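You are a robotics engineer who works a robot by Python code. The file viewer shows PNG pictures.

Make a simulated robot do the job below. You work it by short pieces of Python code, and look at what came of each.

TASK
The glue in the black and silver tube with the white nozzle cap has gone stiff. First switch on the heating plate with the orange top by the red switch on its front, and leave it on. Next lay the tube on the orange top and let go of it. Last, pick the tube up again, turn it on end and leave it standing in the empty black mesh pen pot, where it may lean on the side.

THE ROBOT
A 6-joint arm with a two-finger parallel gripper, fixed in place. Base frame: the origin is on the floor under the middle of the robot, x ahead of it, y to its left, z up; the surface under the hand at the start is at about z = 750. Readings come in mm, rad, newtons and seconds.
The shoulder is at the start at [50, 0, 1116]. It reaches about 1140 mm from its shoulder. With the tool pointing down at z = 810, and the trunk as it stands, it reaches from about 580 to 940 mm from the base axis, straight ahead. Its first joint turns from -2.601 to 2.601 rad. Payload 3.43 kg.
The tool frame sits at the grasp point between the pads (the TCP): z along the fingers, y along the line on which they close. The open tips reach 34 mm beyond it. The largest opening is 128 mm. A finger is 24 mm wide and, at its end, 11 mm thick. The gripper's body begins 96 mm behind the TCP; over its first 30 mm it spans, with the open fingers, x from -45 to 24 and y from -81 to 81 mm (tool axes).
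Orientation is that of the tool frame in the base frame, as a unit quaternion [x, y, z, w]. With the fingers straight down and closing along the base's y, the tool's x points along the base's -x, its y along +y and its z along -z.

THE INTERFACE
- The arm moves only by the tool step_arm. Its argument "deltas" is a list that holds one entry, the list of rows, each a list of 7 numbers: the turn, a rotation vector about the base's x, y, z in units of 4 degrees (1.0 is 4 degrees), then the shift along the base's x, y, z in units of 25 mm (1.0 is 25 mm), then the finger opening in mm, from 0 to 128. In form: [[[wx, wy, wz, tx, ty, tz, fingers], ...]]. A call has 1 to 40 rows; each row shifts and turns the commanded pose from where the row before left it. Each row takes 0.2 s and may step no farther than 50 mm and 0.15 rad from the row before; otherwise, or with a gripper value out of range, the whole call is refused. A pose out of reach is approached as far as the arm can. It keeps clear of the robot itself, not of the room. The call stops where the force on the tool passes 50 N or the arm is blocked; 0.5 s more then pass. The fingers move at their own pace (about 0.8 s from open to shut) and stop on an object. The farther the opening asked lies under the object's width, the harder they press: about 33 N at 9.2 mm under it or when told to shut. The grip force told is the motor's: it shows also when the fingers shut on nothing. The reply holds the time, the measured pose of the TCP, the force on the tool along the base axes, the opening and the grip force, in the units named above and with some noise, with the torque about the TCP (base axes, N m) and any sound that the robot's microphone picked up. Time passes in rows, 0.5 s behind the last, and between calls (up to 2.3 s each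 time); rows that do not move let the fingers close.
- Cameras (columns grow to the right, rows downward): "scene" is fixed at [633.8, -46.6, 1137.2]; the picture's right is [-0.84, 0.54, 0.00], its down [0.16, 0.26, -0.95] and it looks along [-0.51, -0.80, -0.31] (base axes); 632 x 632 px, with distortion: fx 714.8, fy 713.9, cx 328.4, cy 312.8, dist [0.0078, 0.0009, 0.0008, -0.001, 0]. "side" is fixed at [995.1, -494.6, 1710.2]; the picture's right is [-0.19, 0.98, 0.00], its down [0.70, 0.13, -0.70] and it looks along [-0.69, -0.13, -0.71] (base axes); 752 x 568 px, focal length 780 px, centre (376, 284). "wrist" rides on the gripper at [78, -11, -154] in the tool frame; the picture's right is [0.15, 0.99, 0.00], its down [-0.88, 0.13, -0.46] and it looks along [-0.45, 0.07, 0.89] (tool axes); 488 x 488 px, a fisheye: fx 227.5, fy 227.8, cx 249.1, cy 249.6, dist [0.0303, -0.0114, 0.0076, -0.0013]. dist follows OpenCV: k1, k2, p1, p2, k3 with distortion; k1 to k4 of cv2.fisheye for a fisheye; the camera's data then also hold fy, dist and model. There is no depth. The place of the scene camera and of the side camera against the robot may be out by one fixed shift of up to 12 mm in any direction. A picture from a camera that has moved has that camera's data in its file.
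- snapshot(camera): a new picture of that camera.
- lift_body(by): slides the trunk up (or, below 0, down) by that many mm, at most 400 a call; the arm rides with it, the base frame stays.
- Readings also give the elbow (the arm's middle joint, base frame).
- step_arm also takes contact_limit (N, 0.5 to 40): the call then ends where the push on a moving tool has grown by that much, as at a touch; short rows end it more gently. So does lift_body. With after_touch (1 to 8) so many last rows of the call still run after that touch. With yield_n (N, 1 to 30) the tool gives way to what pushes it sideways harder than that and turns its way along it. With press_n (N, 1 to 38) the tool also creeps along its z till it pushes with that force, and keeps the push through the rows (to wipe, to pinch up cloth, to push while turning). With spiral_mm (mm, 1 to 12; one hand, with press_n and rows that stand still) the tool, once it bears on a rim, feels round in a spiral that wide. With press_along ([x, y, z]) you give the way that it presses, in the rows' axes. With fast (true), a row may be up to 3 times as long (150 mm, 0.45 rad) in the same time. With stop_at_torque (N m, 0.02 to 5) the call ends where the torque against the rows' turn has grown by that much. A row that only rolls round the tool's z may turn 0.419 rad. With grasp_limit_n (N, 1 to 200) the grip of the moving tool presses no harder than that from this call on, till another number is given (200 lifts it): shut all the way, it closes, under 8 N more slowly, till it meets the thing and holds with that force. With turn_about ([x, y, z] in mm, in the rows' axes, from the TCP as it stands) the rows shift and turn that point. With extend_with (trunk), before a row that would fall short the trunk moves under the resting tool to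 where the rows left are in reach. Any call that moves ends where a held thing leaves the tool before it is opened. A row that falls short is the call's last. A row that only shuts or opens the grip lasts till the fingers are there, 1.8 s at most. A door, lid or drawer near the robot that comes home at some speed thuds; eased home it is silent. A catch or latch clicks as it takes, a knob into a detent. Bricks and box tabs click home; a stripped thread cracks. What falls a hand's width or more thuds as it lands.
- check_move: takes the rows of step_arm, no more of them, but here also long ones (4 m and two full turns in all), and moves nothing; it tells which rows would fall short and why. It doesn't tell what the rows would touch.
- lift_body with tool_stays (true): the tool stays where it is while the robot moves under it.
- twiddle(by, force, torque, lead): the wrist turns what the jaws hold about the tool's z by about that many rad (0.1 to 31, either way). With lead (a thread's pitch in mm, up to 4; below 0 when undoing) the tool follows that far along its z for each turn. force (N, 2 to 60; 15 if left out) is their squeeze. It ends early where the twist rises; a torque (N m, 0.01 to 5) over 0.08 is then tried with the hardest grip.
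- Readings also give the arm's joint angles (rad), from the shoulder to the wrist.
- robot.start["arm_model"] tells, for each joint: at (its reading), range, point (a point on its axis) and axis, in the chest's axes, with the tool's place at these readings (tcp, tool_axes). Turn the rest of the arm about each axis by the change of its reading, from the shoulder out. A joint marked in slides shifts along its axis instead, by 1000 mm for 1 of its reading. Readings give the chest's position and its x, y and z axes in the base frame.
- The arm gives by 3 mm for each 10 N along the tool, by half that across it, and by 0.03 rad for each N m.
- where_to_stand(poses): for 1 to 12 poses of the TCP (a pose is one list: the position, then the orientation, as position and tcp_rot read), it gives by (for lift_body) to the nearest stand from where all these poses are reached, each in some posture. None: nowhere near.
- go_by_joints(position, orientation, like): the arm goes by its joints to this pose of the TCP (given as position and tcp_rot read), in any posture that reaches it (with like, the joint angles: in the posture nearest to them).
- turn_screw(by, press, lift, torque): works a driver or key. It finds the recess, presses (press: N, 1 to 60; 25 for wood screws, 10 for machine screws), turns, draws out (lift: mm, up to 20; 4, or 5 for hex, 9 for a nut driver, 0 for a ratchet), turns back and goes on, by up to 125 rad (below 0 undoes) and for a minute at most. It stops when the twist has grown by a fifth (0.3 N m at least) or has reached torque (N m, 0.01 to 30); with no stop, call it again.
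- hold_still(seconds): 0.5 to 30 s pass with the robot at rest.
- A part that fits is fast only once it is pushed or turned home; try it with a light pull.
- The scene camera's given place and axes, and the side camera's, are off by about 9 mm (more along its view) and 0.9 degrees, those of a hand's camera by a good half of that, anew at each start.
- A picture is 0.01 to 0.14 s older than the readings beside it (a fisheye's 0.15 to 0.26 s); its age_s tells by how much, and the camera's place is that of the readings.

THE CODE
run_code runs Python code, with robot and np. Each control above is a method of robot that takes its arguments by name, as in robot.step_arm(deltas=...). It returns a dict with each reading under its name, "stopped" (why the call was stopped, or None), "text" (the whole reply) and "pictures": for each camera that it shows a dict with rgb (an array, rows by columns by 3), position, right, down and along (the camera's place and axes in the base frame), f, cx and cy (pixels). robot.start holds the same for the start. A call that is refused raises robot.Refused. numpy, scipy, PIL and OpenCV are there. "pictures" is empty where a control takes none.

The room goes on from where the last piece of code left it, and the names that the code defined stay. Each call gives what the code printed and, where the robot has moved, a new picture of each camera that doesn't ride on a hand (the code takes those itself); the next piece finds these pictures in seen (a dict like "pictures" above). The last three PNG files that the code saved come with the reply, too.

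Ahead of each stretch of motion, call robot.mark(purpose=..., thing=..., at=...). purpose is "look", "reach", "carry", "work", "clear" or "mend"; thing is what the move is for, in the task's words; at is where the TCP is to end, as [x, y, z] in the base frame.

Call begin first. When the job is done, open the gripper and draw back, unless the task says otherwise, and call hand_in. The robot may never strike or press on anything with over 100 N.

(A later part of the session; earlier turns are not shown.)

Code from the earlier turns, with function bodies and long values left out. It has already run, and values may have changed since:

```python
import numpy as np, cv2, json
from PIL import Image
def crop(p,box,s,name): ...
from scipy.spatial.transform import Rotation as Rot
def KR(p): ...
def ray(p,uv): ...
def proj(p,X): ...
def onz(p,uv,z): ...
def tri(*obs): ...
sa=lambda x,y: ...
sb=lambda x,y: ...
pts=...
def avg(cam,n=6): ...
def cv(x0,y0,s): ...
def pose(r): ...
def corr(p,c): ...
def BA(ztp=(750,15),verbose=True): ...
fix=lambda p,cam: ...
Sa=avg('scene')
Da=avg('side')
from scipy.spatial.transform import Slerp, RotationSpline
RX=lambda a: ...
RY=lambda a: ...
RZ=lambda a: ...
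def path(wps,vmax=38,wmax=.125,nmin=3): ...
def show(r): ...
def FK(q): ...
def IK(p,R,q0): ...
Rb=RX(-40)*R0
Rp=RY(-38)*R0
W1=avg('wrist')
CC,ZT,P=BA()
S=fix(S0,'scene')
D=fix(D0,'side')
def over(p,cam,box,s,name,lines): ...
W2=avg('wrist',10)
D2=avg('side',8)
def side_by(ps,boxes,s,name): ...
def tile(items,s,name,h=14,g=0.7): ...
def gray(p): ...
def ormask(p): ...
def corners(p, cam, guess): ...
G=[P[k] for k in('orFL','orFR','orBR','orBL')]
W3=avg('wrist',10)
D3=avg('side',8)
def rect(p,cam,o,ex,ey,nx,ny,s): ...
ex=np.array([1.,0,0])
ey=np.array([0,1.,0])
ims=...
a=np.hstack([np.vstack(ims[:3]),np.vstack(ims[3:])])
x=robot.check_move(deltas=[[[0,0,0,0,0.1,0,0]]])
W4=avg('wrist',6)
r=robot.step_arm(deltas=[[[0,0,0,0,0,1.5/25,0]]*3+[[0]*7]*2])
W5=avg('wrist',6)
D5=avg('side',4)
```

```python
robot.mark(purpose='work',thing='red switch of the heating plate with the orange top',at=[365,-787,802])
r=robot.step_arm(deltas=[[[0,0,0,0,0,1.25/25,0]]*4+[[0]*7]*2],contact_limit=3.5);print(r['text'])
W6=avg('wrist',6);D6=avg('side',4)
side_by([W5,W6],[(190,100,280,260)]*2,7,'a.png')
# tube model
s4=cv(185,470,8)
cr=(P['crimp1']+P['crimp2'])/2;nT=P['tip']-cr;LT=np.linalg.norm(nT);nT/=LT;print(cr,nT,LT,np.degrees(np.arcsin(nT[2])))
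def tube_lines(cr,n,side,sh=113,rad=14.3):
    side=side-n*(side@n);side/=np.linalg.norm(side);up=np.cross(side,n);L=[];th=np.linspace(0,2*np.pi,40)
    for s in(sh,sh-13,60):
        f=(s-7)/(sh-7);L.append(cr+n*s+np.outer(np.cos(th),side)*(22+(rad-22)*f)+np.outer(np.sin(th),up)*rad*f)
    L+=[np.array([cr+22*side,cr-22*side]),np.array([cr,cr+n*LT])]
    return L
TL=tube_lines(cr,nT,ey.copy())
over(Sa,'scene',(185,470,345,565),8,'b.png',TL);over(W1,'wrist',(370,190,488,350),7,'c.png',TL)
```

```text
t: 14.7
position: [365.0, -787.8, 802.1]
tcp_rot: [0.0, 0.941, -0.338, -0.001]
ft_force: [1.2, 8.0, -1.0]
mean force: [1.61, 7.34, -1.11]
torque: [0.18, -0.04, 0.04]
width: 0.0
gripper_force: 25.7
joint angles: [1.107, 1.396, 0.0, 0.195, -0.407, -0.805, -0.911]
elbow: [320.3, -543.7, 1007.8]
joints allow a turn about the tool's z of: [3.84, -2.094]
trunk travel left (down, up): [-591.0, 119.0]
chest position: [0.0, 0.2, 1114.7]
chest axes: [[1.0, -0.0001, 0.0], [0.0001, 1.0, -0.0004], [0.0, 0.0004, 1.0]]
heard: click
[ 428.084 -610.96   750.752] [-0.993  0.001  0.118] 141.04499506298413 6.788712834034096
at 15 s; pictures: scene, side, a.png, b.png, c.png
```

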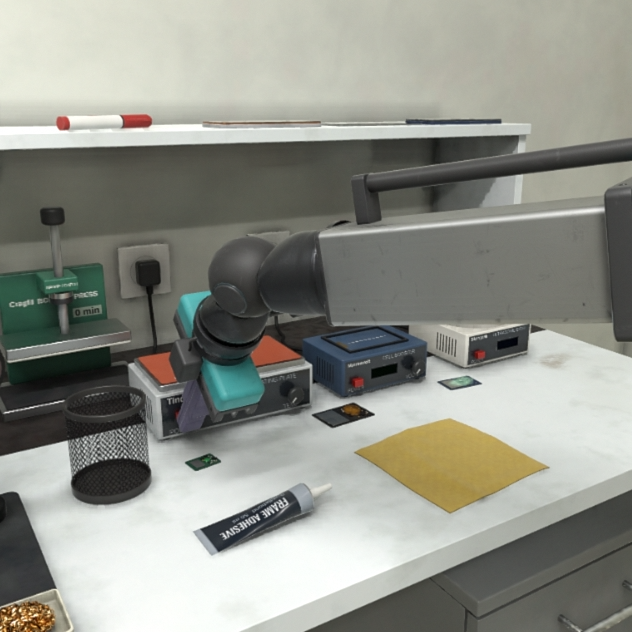

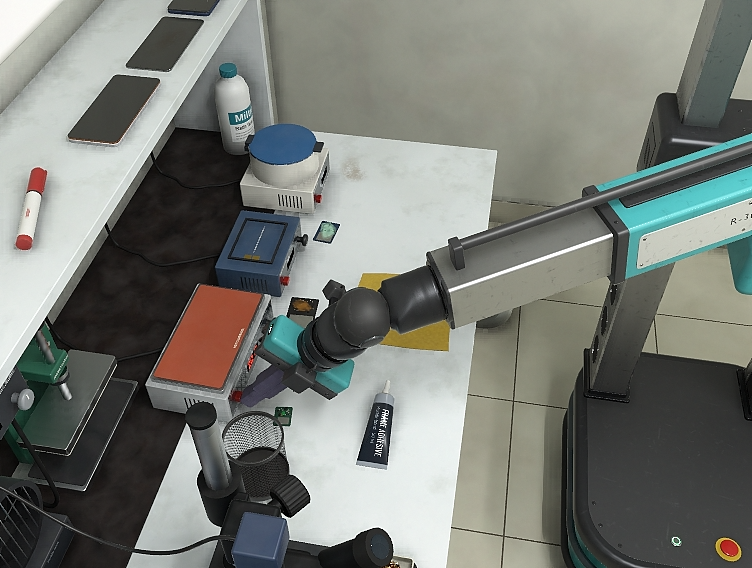

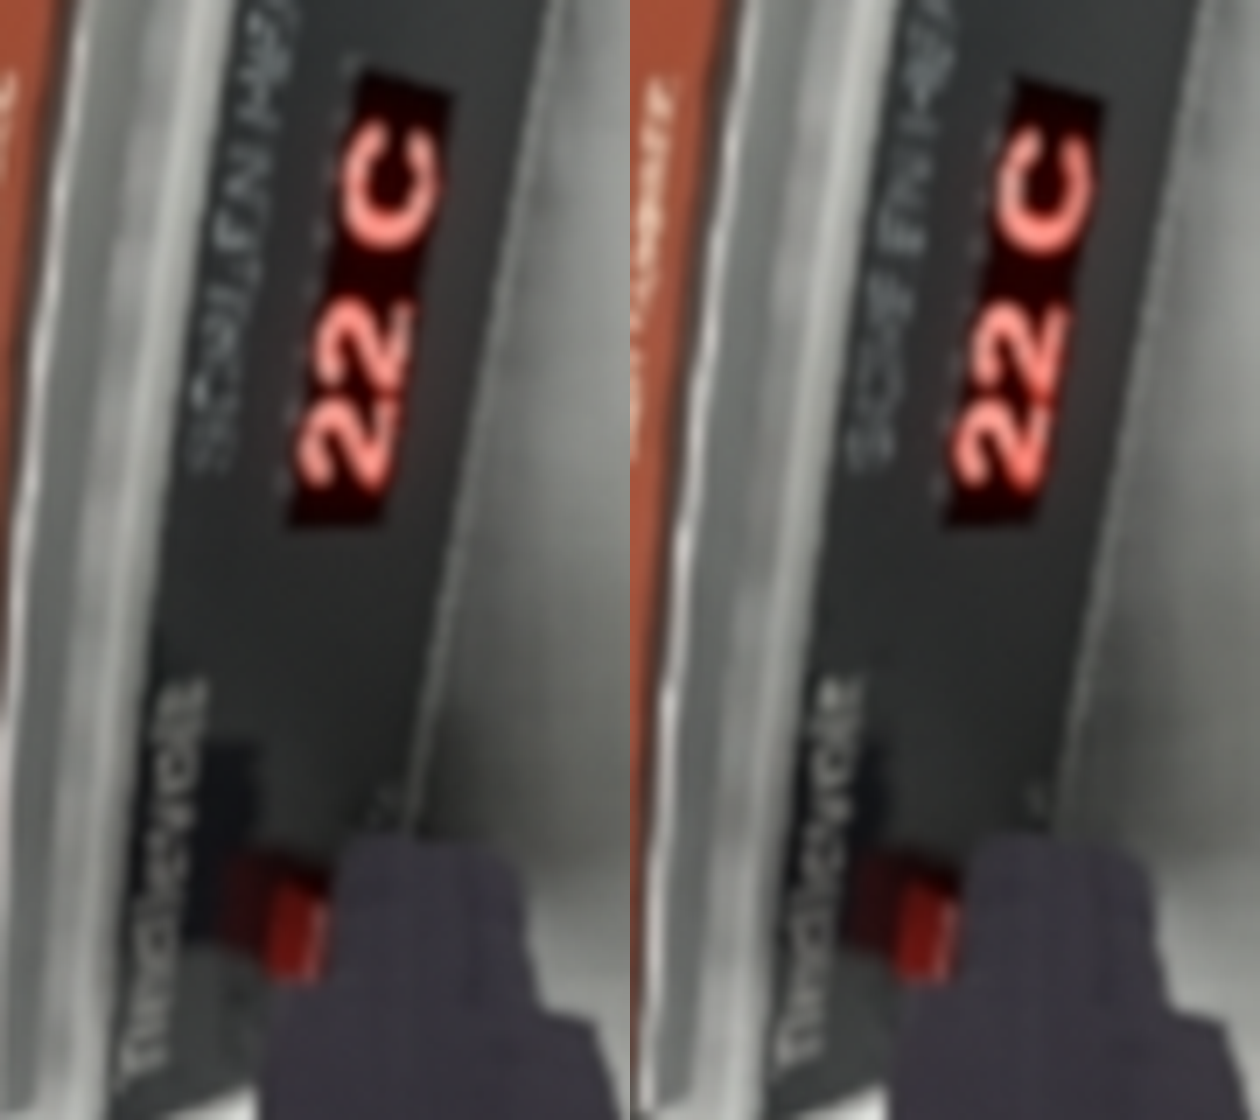

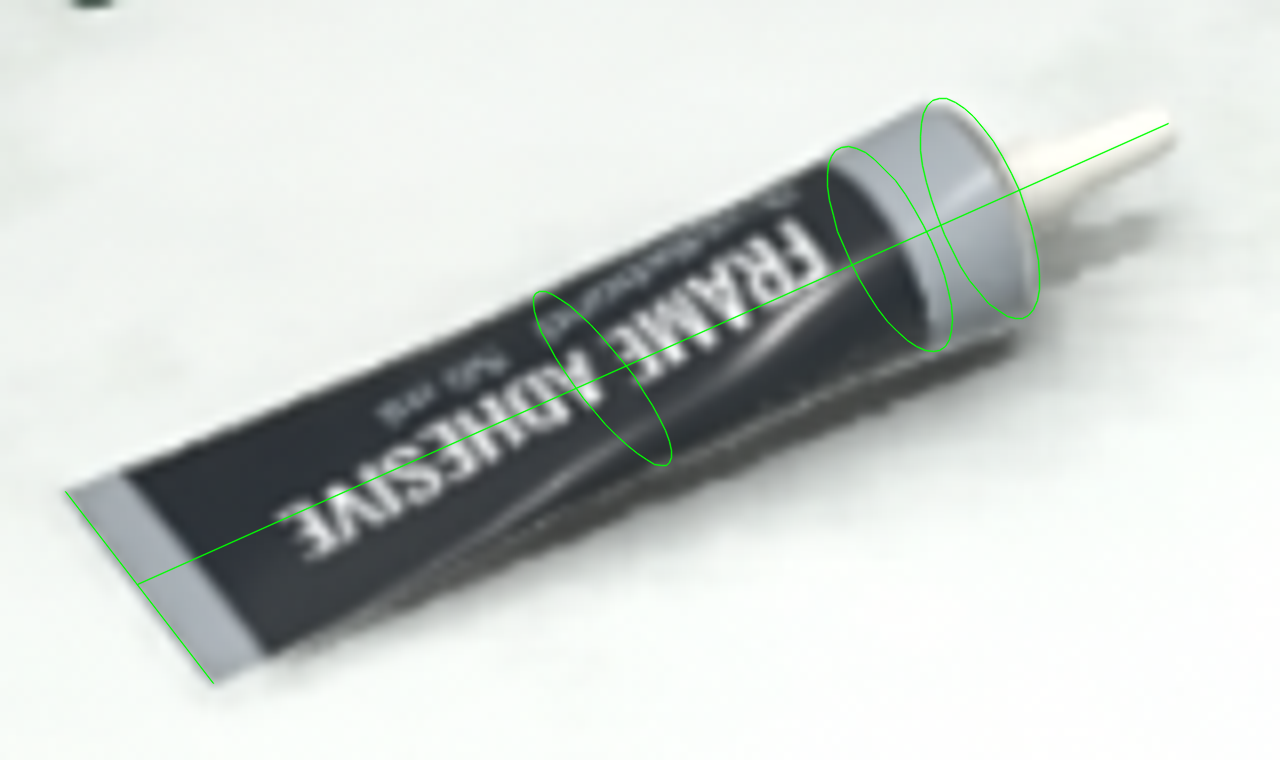

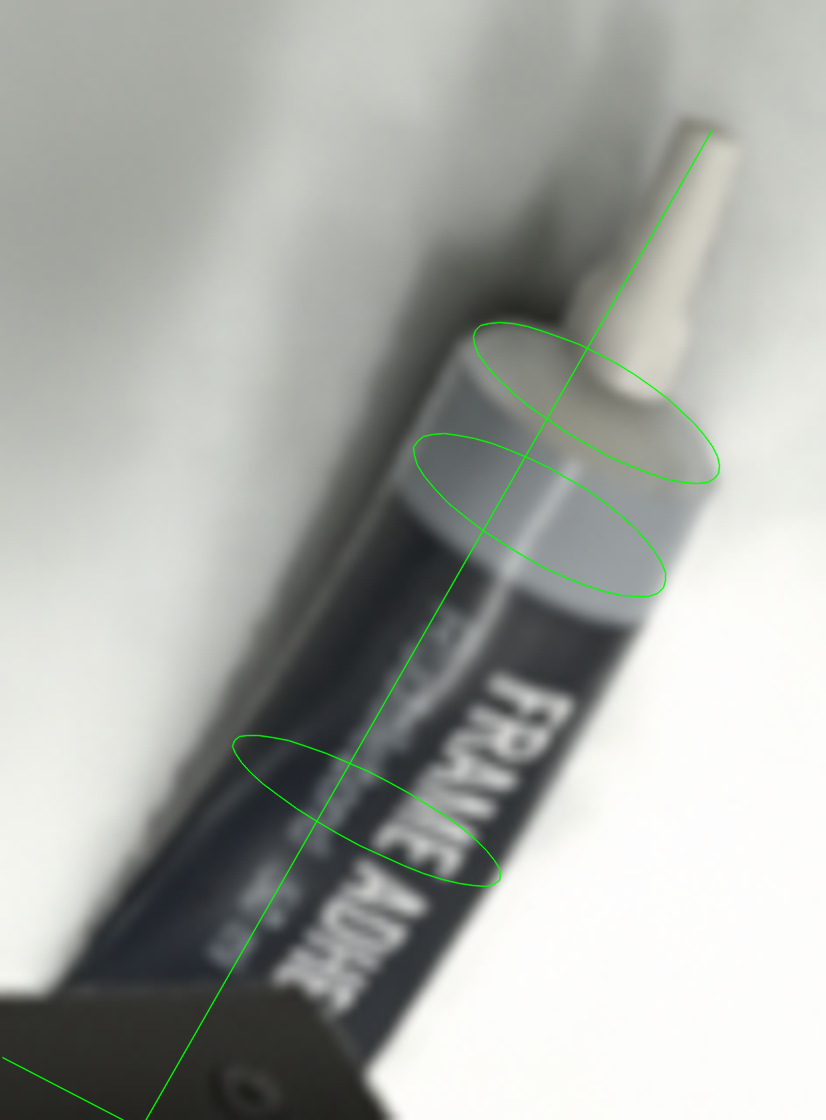

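```python
pc,rc=pose(r)
pc=pc+[0,-1.5,0];rc=Rb
Tg=np.array([327.5,-611,787.3])
robot.mark(purpose='reach',thing='black and silver glue tube',at=[float(v) for v in Tg])
rows,P_,R_=path([(pc,rc,0),(pc+[0,22,1],rc,0),([350,-712,828],Slerp([0,1],Rot.concatenate([Rb,Rp]))(.4),20),(Tg+[-10,-12,50],Slerp([0,1],Rot.concatenate([Rb,Rp]))(.95),56),(Tg+[-8,0,32],Rp,56)])
print(len(rows),robot.check_move(deltas=[rows])['text'])
for i in range(len(rows)):
    w_=rows[i][6]/2+11
    c=P_[i+1]+R_[i+1].apply([[a,b,34] for a in(-12,12) for b in(-w_,w_)]);print(P_[i+1].round(),round(rows[i][6]),c[np.argmin(c[:,2])].round())
r=robot.step_arm(deltas=[rows]);print(r['text'])
W7=avg('wrist',4);crop(W7,(0,0,488,488),2,'a.png')
```

```text
12 every row is in reach
[ 365. -781.  802.] 0 [ 377. -795.  769.]
[ 365. -765.  803.] 1 [ 353. -777.  770.]
[ 363. -747.  809.] 6 [ 354. -756.  772.]
[ 358. -732.  819.] 12 [ 352. -735.  779.]
[ 352. -717.  827.] 18 [ 349. -714.  786.]
[ 345. -699.  830.] 26 [ 346. -689.  788.]
[ 336. -679.  833.] 34 [ 340. -662.  791.]
[ 326. -659.  835.] 42 [ 333. -635.  795.]
[ 320. -639.  837.] 50 [ 329. -607.  798.]
[ 318. -623.  837.] 56 [ 328. -585.  801.]
[ 319. -614.  824.] 56 [ 330. -575.  790.]
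[ 320. -611.  819.] 56 [ 331. -650.  785.]
t: 17.6
position: [317.9, -612.8, 818.2]
tcp_rot: [0.0, 0.946, 0.0, 0.325]
ft_force: [0.1, 0.3, 0.1]
torque: [0.0, -0.02, 0.05]
width: 55.9
gripper_force: 0.0
joint angles: [1.382, 1.408, 0.0, 0.112, 0.674, -1.328, -1.524]
elbow: [149.4, -516.1, 1031.9]
joints allow a turn about the tool's z of: [4.538, -1.396]
trunk travel left (down, up): [-591.0, 119.0]
chest position: [-0.2, -0.1, 1114.8]
chest axes: [[1.0, -0.0001, 0.0002], [0.0001, 1.0, 0.0], [-0.0002, 0.0, 1.0]]
at 18 s; pictures: scene, side, a.png
```

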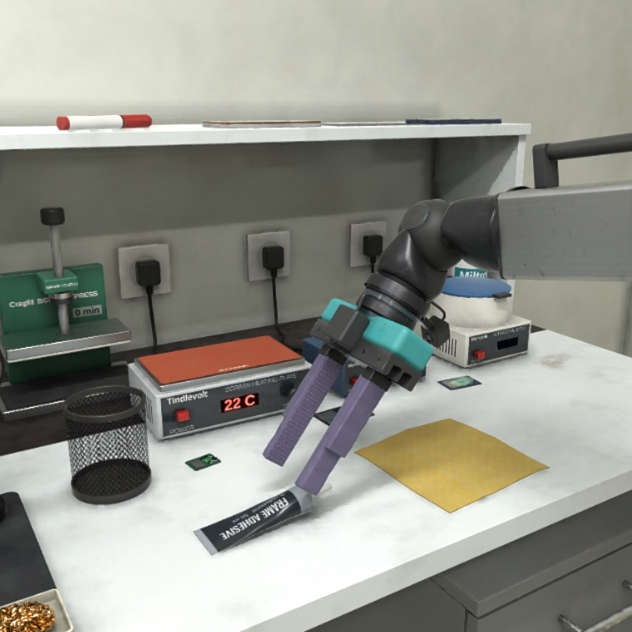

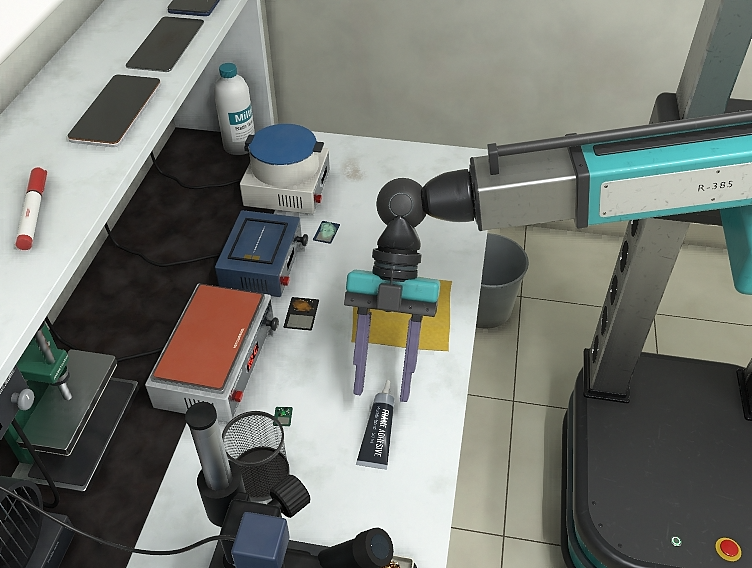

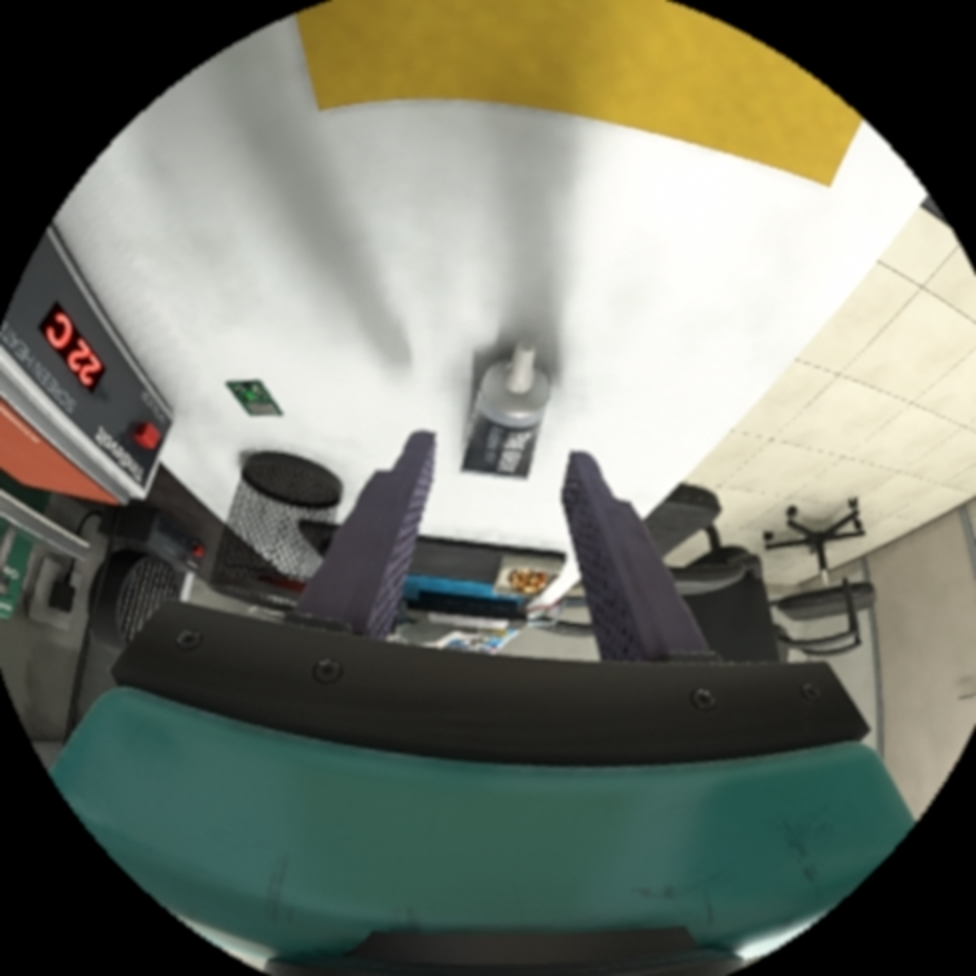

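```python
print((proj(fix(W7,'wrist'),[P['tip'],P['crimp1'],P['crimp2'],P['cloth'],P['cloth4']])+.25)*2)
pc,rc=pose(r)
rows,P_,R_=path([(pc,Rp,56),(Tg,Rp,46)],vmax=18)
r=robot.step_arm(deltas=[rows]);show(r)
r=robot.step_arm(deltas=[[[0]*7]],grasp_limit_n=16);show(r)
W8=avg('wrist',4);S8=avg('scene',3);crop(W8,(160,140,340,320),5,'a.png');crop(S8,(185,440,365,565),7,'b.png')
```

```text
[[527.714 340.554]
 [460.189 469.863]
 [527.045 479.594]
 [320.682 101.836]
 [829.437 179.195]]
{'stopped': None, 't': 18.9, 'position': [326.7, -611.0, 788.5], 'tcp_rot': [-0.001, 0.945, 0.001, 0.326], 'ft_force': [-0.3, 0.2, -0.6], 'torque': [-0.04, 0.01, -0.01], 'width': 47.2, 'gripper_force': 0.1, 'joint angles': [1.367, 1.361, 0.0, 0.119, 0.681, -1.283, -1.543], "joints allow a turn about the tool's z of": [4.538, -1.396], 'trunk travel left (down, up)': [-591.0, 119.0], 'chest position': [-0.2, -0.1, 1114.8]}
{'stopped': None, 't': 20.1, 'position': [326.2, -611.2, 788.1], 'tcp_rot': [-0.001, 0.945, 0.001, 0.326], 'ft_force': [1.2, -0.4, 0.5], 'mean force': [-0.09, 0.03, 0.06], 'torque': [-0.02, -0.01, -0.01], 'width': 33.0, 'gripper_force': 14.5, 'joint angles': [1.368, 1.36, 0.0, 0.119, 0.682, -1.281, -1.545], "joints allow a turn about the tool's z of": [4.538, -1.396], 'trunk travel left (down, up)': [-591.0, 119.0], 'chest position': [-0.2, -0.1, 1114.8]}
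at 20 s; pictures: scene, side, a.png, b.png
```

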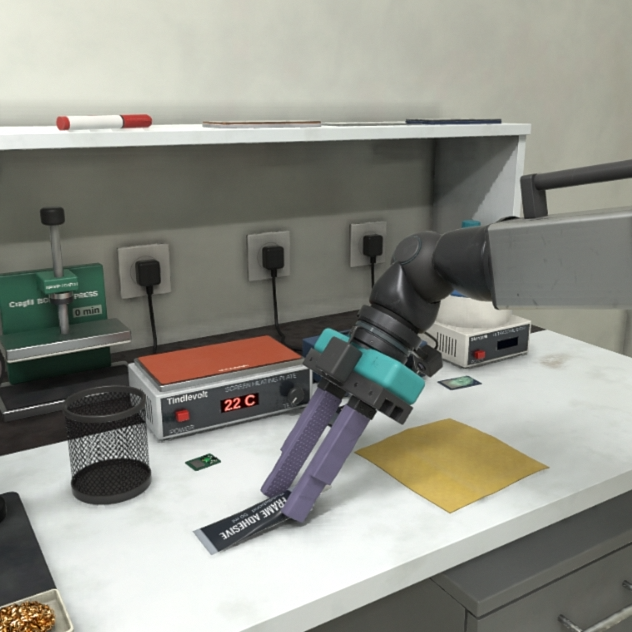

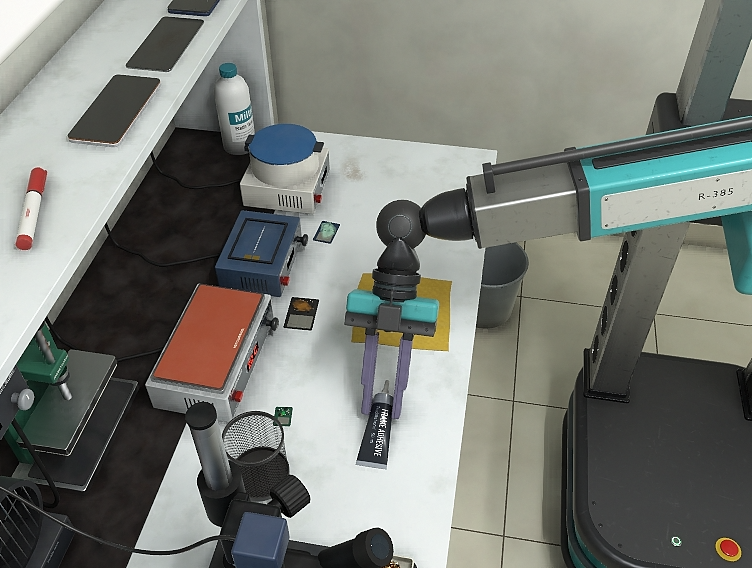

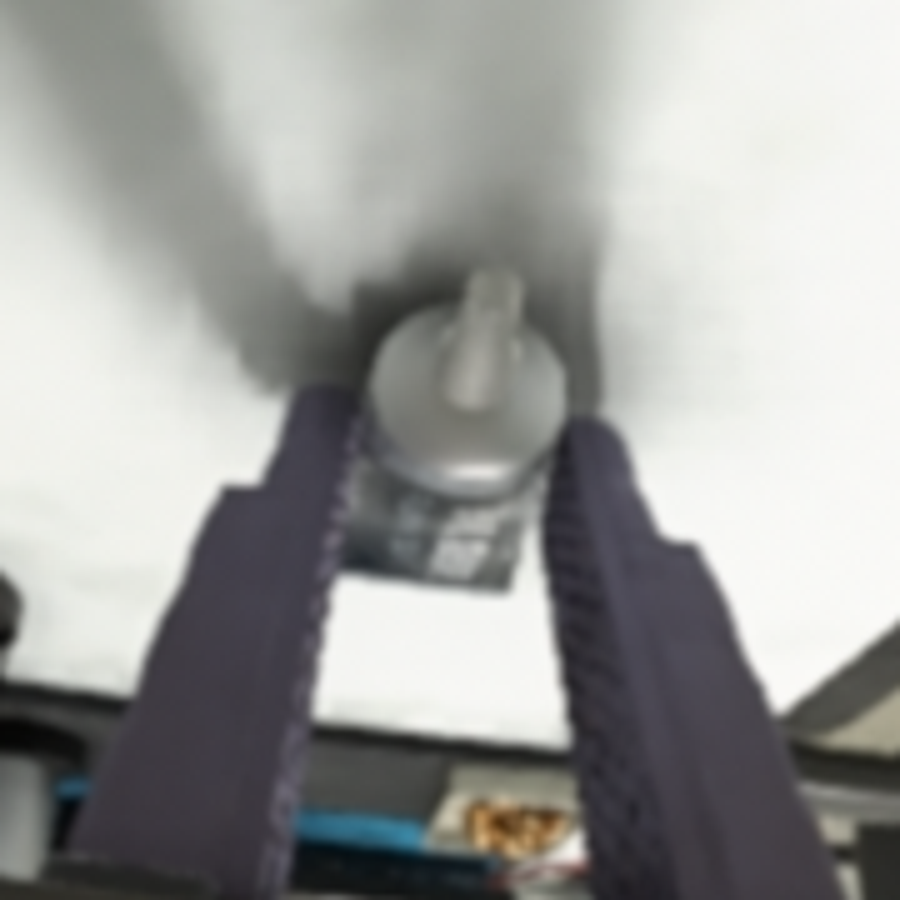

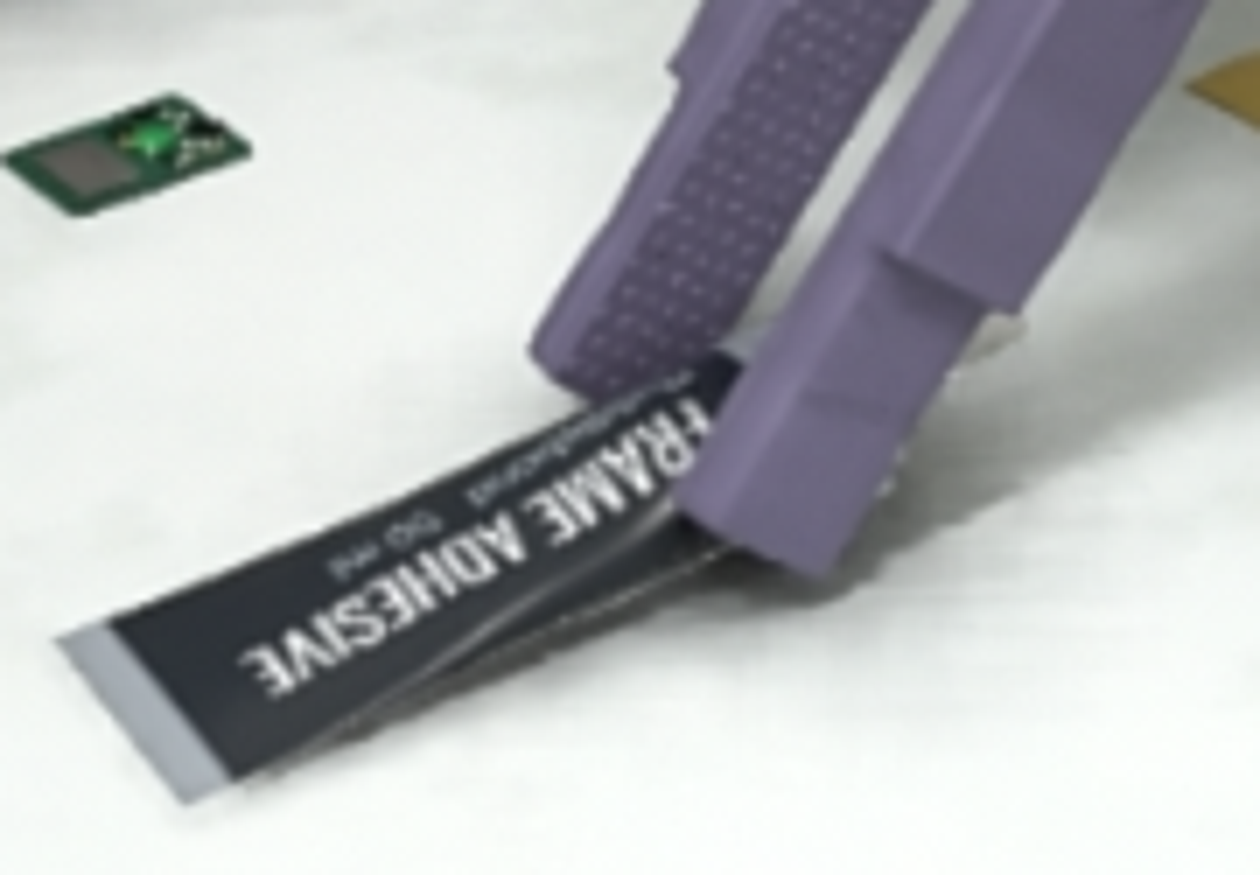

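```python
pg,rg=pose(r)
Rq=RZ(-15)*Rp;Tq=np.array([256,-872,859.])
robot.mark(purpose='carry',thing='glue tube onto the orange top',at=[float(v) for v in Tq])
rows,P_,R_=path([(pg,Rp,0),(pg+[0,-4,35],Rp,0),([300,-710,885],RZ(-7)*Rp,0)],vmax=30)
r=robot.step_arm(deltas=[rows]);show(r)
W9=avg('wrist',3);side_by([W8,W9],[(190,160,310,290)]*2,5,'a.png')
```

```text
{'stopped': None, 't': 22.2, 'position': [301.7, -708.8, 885.8], 'tcp_rot': [0.057, 0.943, -0.02, 0.328], 'ft_force': [0.2, 0.2, -0.5], 'torque': [0.02, 0.05, -0.04], 'width': 33.0, 'gripper_force': 14.6, 'joint angles': [1.426, 1.518, 0.0, 0.178, 0.656, -1.365, -1.393], "joints allow a turn about the tool's z of": [4.363, -1.571], 'trunk travel left (down, up)': [-591.0, 119.0], 'chest position': [-0.3, -0.2, 1114.8]}
at 22 s; pictures: scene, side, a.png
```

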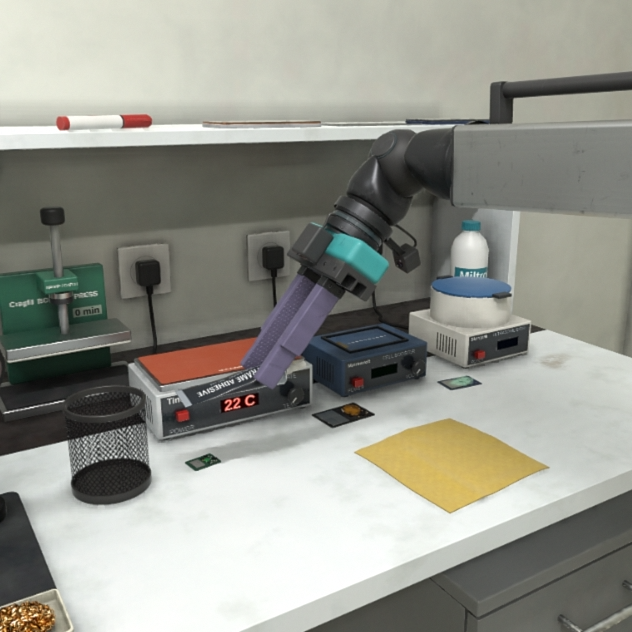

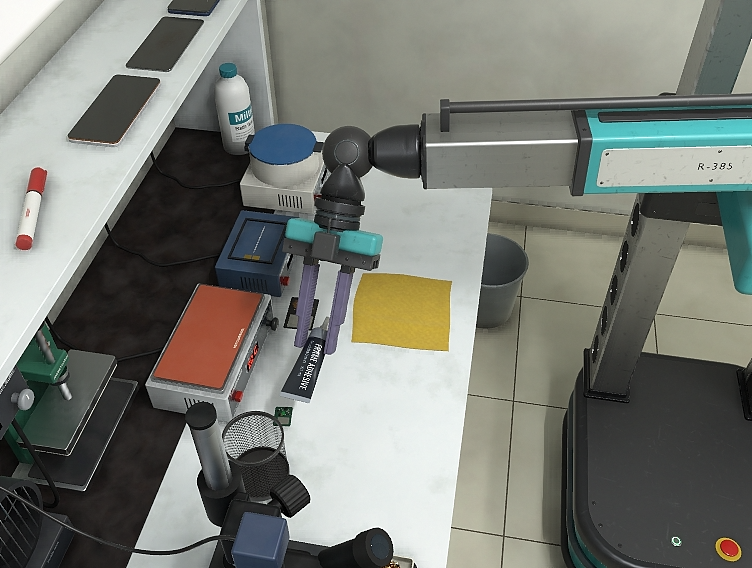

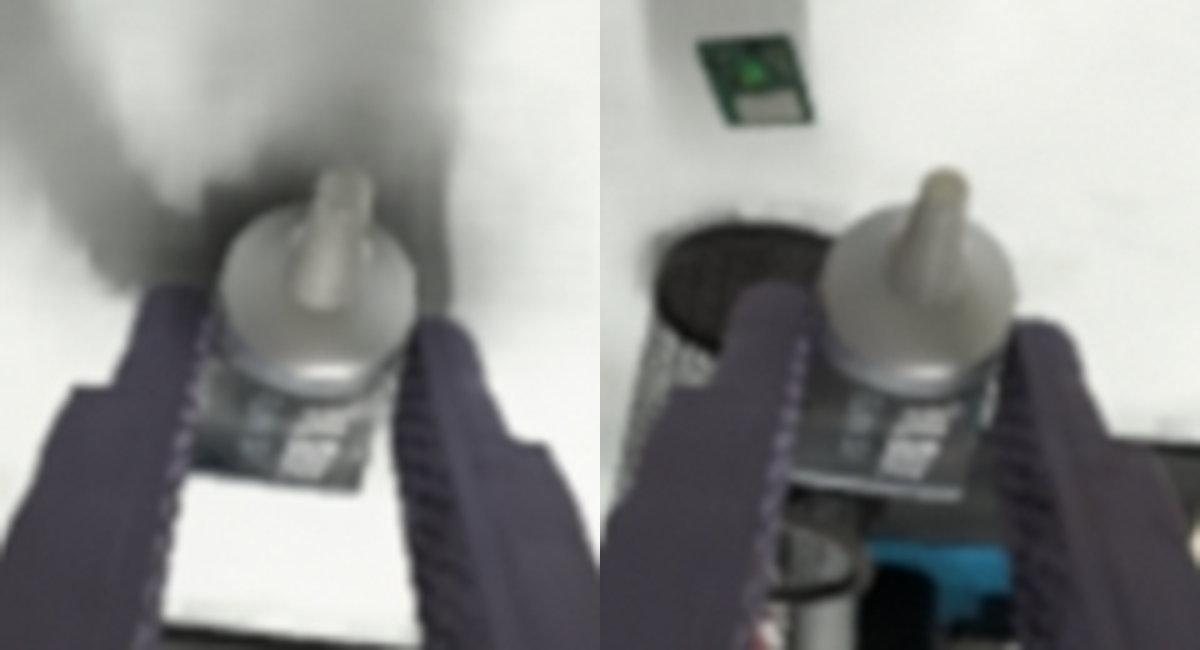

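```python
rows,P_,R_=path([(P_[-1],R_[-1],0),(Tq+[3,12,23],Rq,0),(Tq+[0,0,6],Rq,0)],vmax=32)
r=robot.step_arm(deltas=[rows]);show(r)
r=robot.step_arm(deltas=[[[0,0,0,0,0,-1.5/25,0]]*7],contact_limit=2);print(r['text'])
W10=avg('wrist',3);S10=avg('scene',3);side_by([W8,W10],[(190,160,310,290)]*2,5,'a.png');crop(S10,(120,290,330,440),6,'b.png')
```

```text
{'stopped': None, 't': 24.3, 'position': [256.7, -871.3, 865.1], 'tcp_rot': [0.124, 0.937, -0.045, 0.324], 'ft_force': [0.2, 0.2, -0.8], 'torque': [0.01, 0.04, -0.02], 'width': 33.0, 'gripper_force': 15.0, 'joint angles': [1.497, 1.503, 0.0, 0.316, 0.648, -1.309, -1.346], "joints allow a turn about the tool's z of": [4.363, -1.571], 'trunk travel left (down, up)': [-591.0, 119.0], 'chest position': [-0.2, -0.1, 1114.8]}
t: 25.9
position: [257.7, -872.5, 860.0]
tcp_rot: [0.123, 0.937, -0.045, 0.324]
ft_force: [1.5, 0.1, 0.6]
torque: [0.0, 0.0, 0.0]
width: 33.0
gripper_force: 14.7
joint angles: [1.497, 1.496, 0.0, 0.316, 0.649, -1.304, -1.351]
elbow: [103.8, -731.2, 1062.6]
joints allow a turn about the tool's z of: [4.363, -1.571]
trunk travel left (down, up): [-591.0, 119.0]
chest position: [-0.2, -0.1, 1114.8]
chest axes: [[1.0, 0.0, 0.0002], [0.0, 1.0, 0.0], [-0.0002, 0.0, 1.0]]
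stopped in row 5: the force on the tool changed by as much as was asked; the commanded pose now lies on the row's line, as far along as the tool got
at 26 s; pictures: scene, side, a.png, b.png
```

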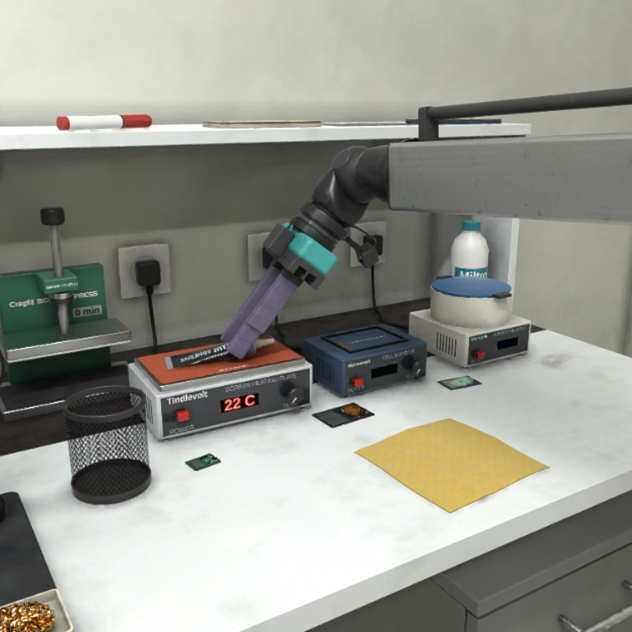

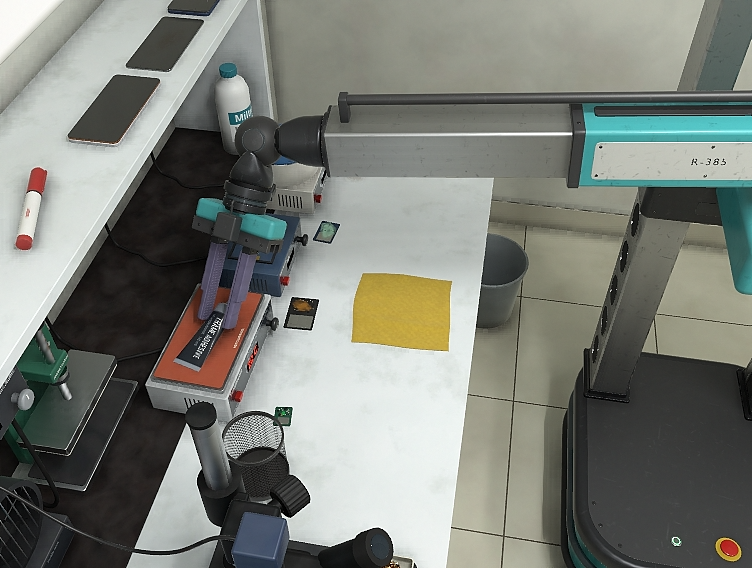

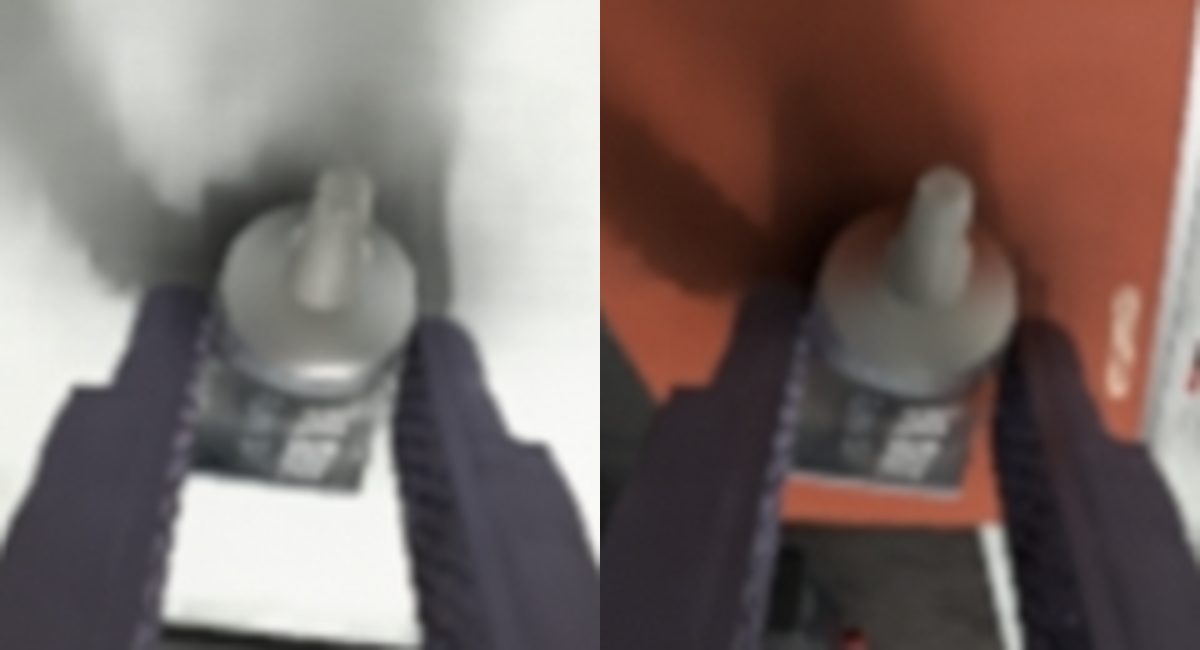

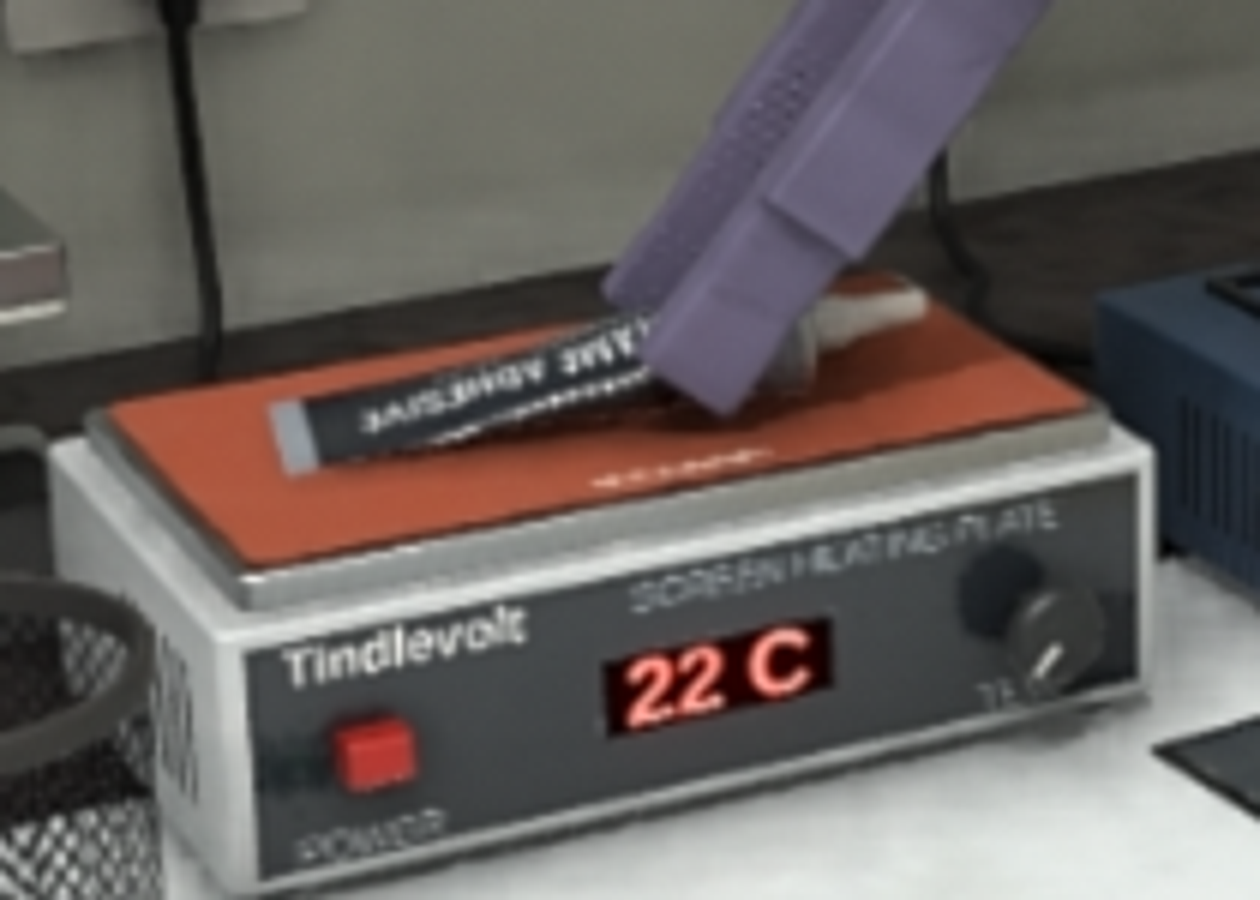

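```python
pq,rq=pose(r)
zt=Rq.apply([0,0,1]);Tu=pq-65*zt
robot.mark(purpose='clear',thing='glue tube on the orange top',at=[float(v) for v in Tu.round()])
rows,P_,R_=path([(pq,Rq,60),(Tu,Rq,60)],vmax=25)
r=robot.step_arm(deltas=[[[0]*6+[60]]+rows]);show(r)
r=robot.hold_still(seconds=3);show(r)
W11=avg('wrist',4);S11=avg('scene',4);D11=avg('side',4)
crop(W11,(0,0,488,488),2,'a.png')
T=rq*rg.inv();cr2=pq+T.apply(cr-pg);n2=T.apply(nT);TL2=tube_lines(cr2,n2,T.apply(ey),sh=111)
print(cr2,n2)
th=np.linspace(0,2*np.pi,60);circ=lambda c,rad:np.c_[c[0]+rad*np.cos(th),c[1]+rad*np.sin(th),c[2]+0*th]
POT=tri((S,pts['pot'][0]),(D,pts['pot'][1]))[0];print(POT)
PL=[circ(POT,41),circ(POT,37),circ([POT[0],POT[1],749.3],40.5)]
over(S11,'scene',(50,320,330,510),4,'b.png',TL2+PL);over(D11,'side',(140,280,330,510),5,'c.png',TL2+PL)
```

```text
{'stopped': None, 't': 28.1, 'position': [219.3, -860.1, 911.7], 'tcp_rot': [0.123, 0.937, -0.045, 0.324], 'ft_force': [-0.4, 0.1, -0.4], 'torque': [0.03, 0.0, -0.02], 'width': 59.9, 'gripper_force': 0.1, 'joint angles': [1.543, 1.559, 0.0, 0.3, 0.648, -1.381, -1.351], "joints allow a turn about the tool's z of": [4.363, -1.571], 'trunk travel left (down, up)': [-591.0, 119.0], 'chest position': [-0.2, -0.2, 1114.8]}
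{'stopped': None, 't': 31.1, 'position': [219.2, -860.1, 911.4], 'tcp_rot': [0.123, 0.937, -0.045, 0.325], 'ft_force': [0.7, 0.1, 0.5], 'mean force': [-0.11, -0.03, 0.01], 'torque': [0.0, -0.01, -0.03], 'width': 59.9, 'gripper_force': 0.0, 'joint angles': [1.545, 1.559, 0.0, 0.3, 0.648, -1.381, -1.351], 'trunk travel left (down, up)': [-591.0, 119.0], 'chest position': [-0.2, -0.1, 1114.8]}
[ 356.102 -899.203  822.862] [-0.958  0.262  0.116]
[ 466.924 -761.243  844.216]
at 31 s; pictures: scene, side, a.png, b.png, c.png
```

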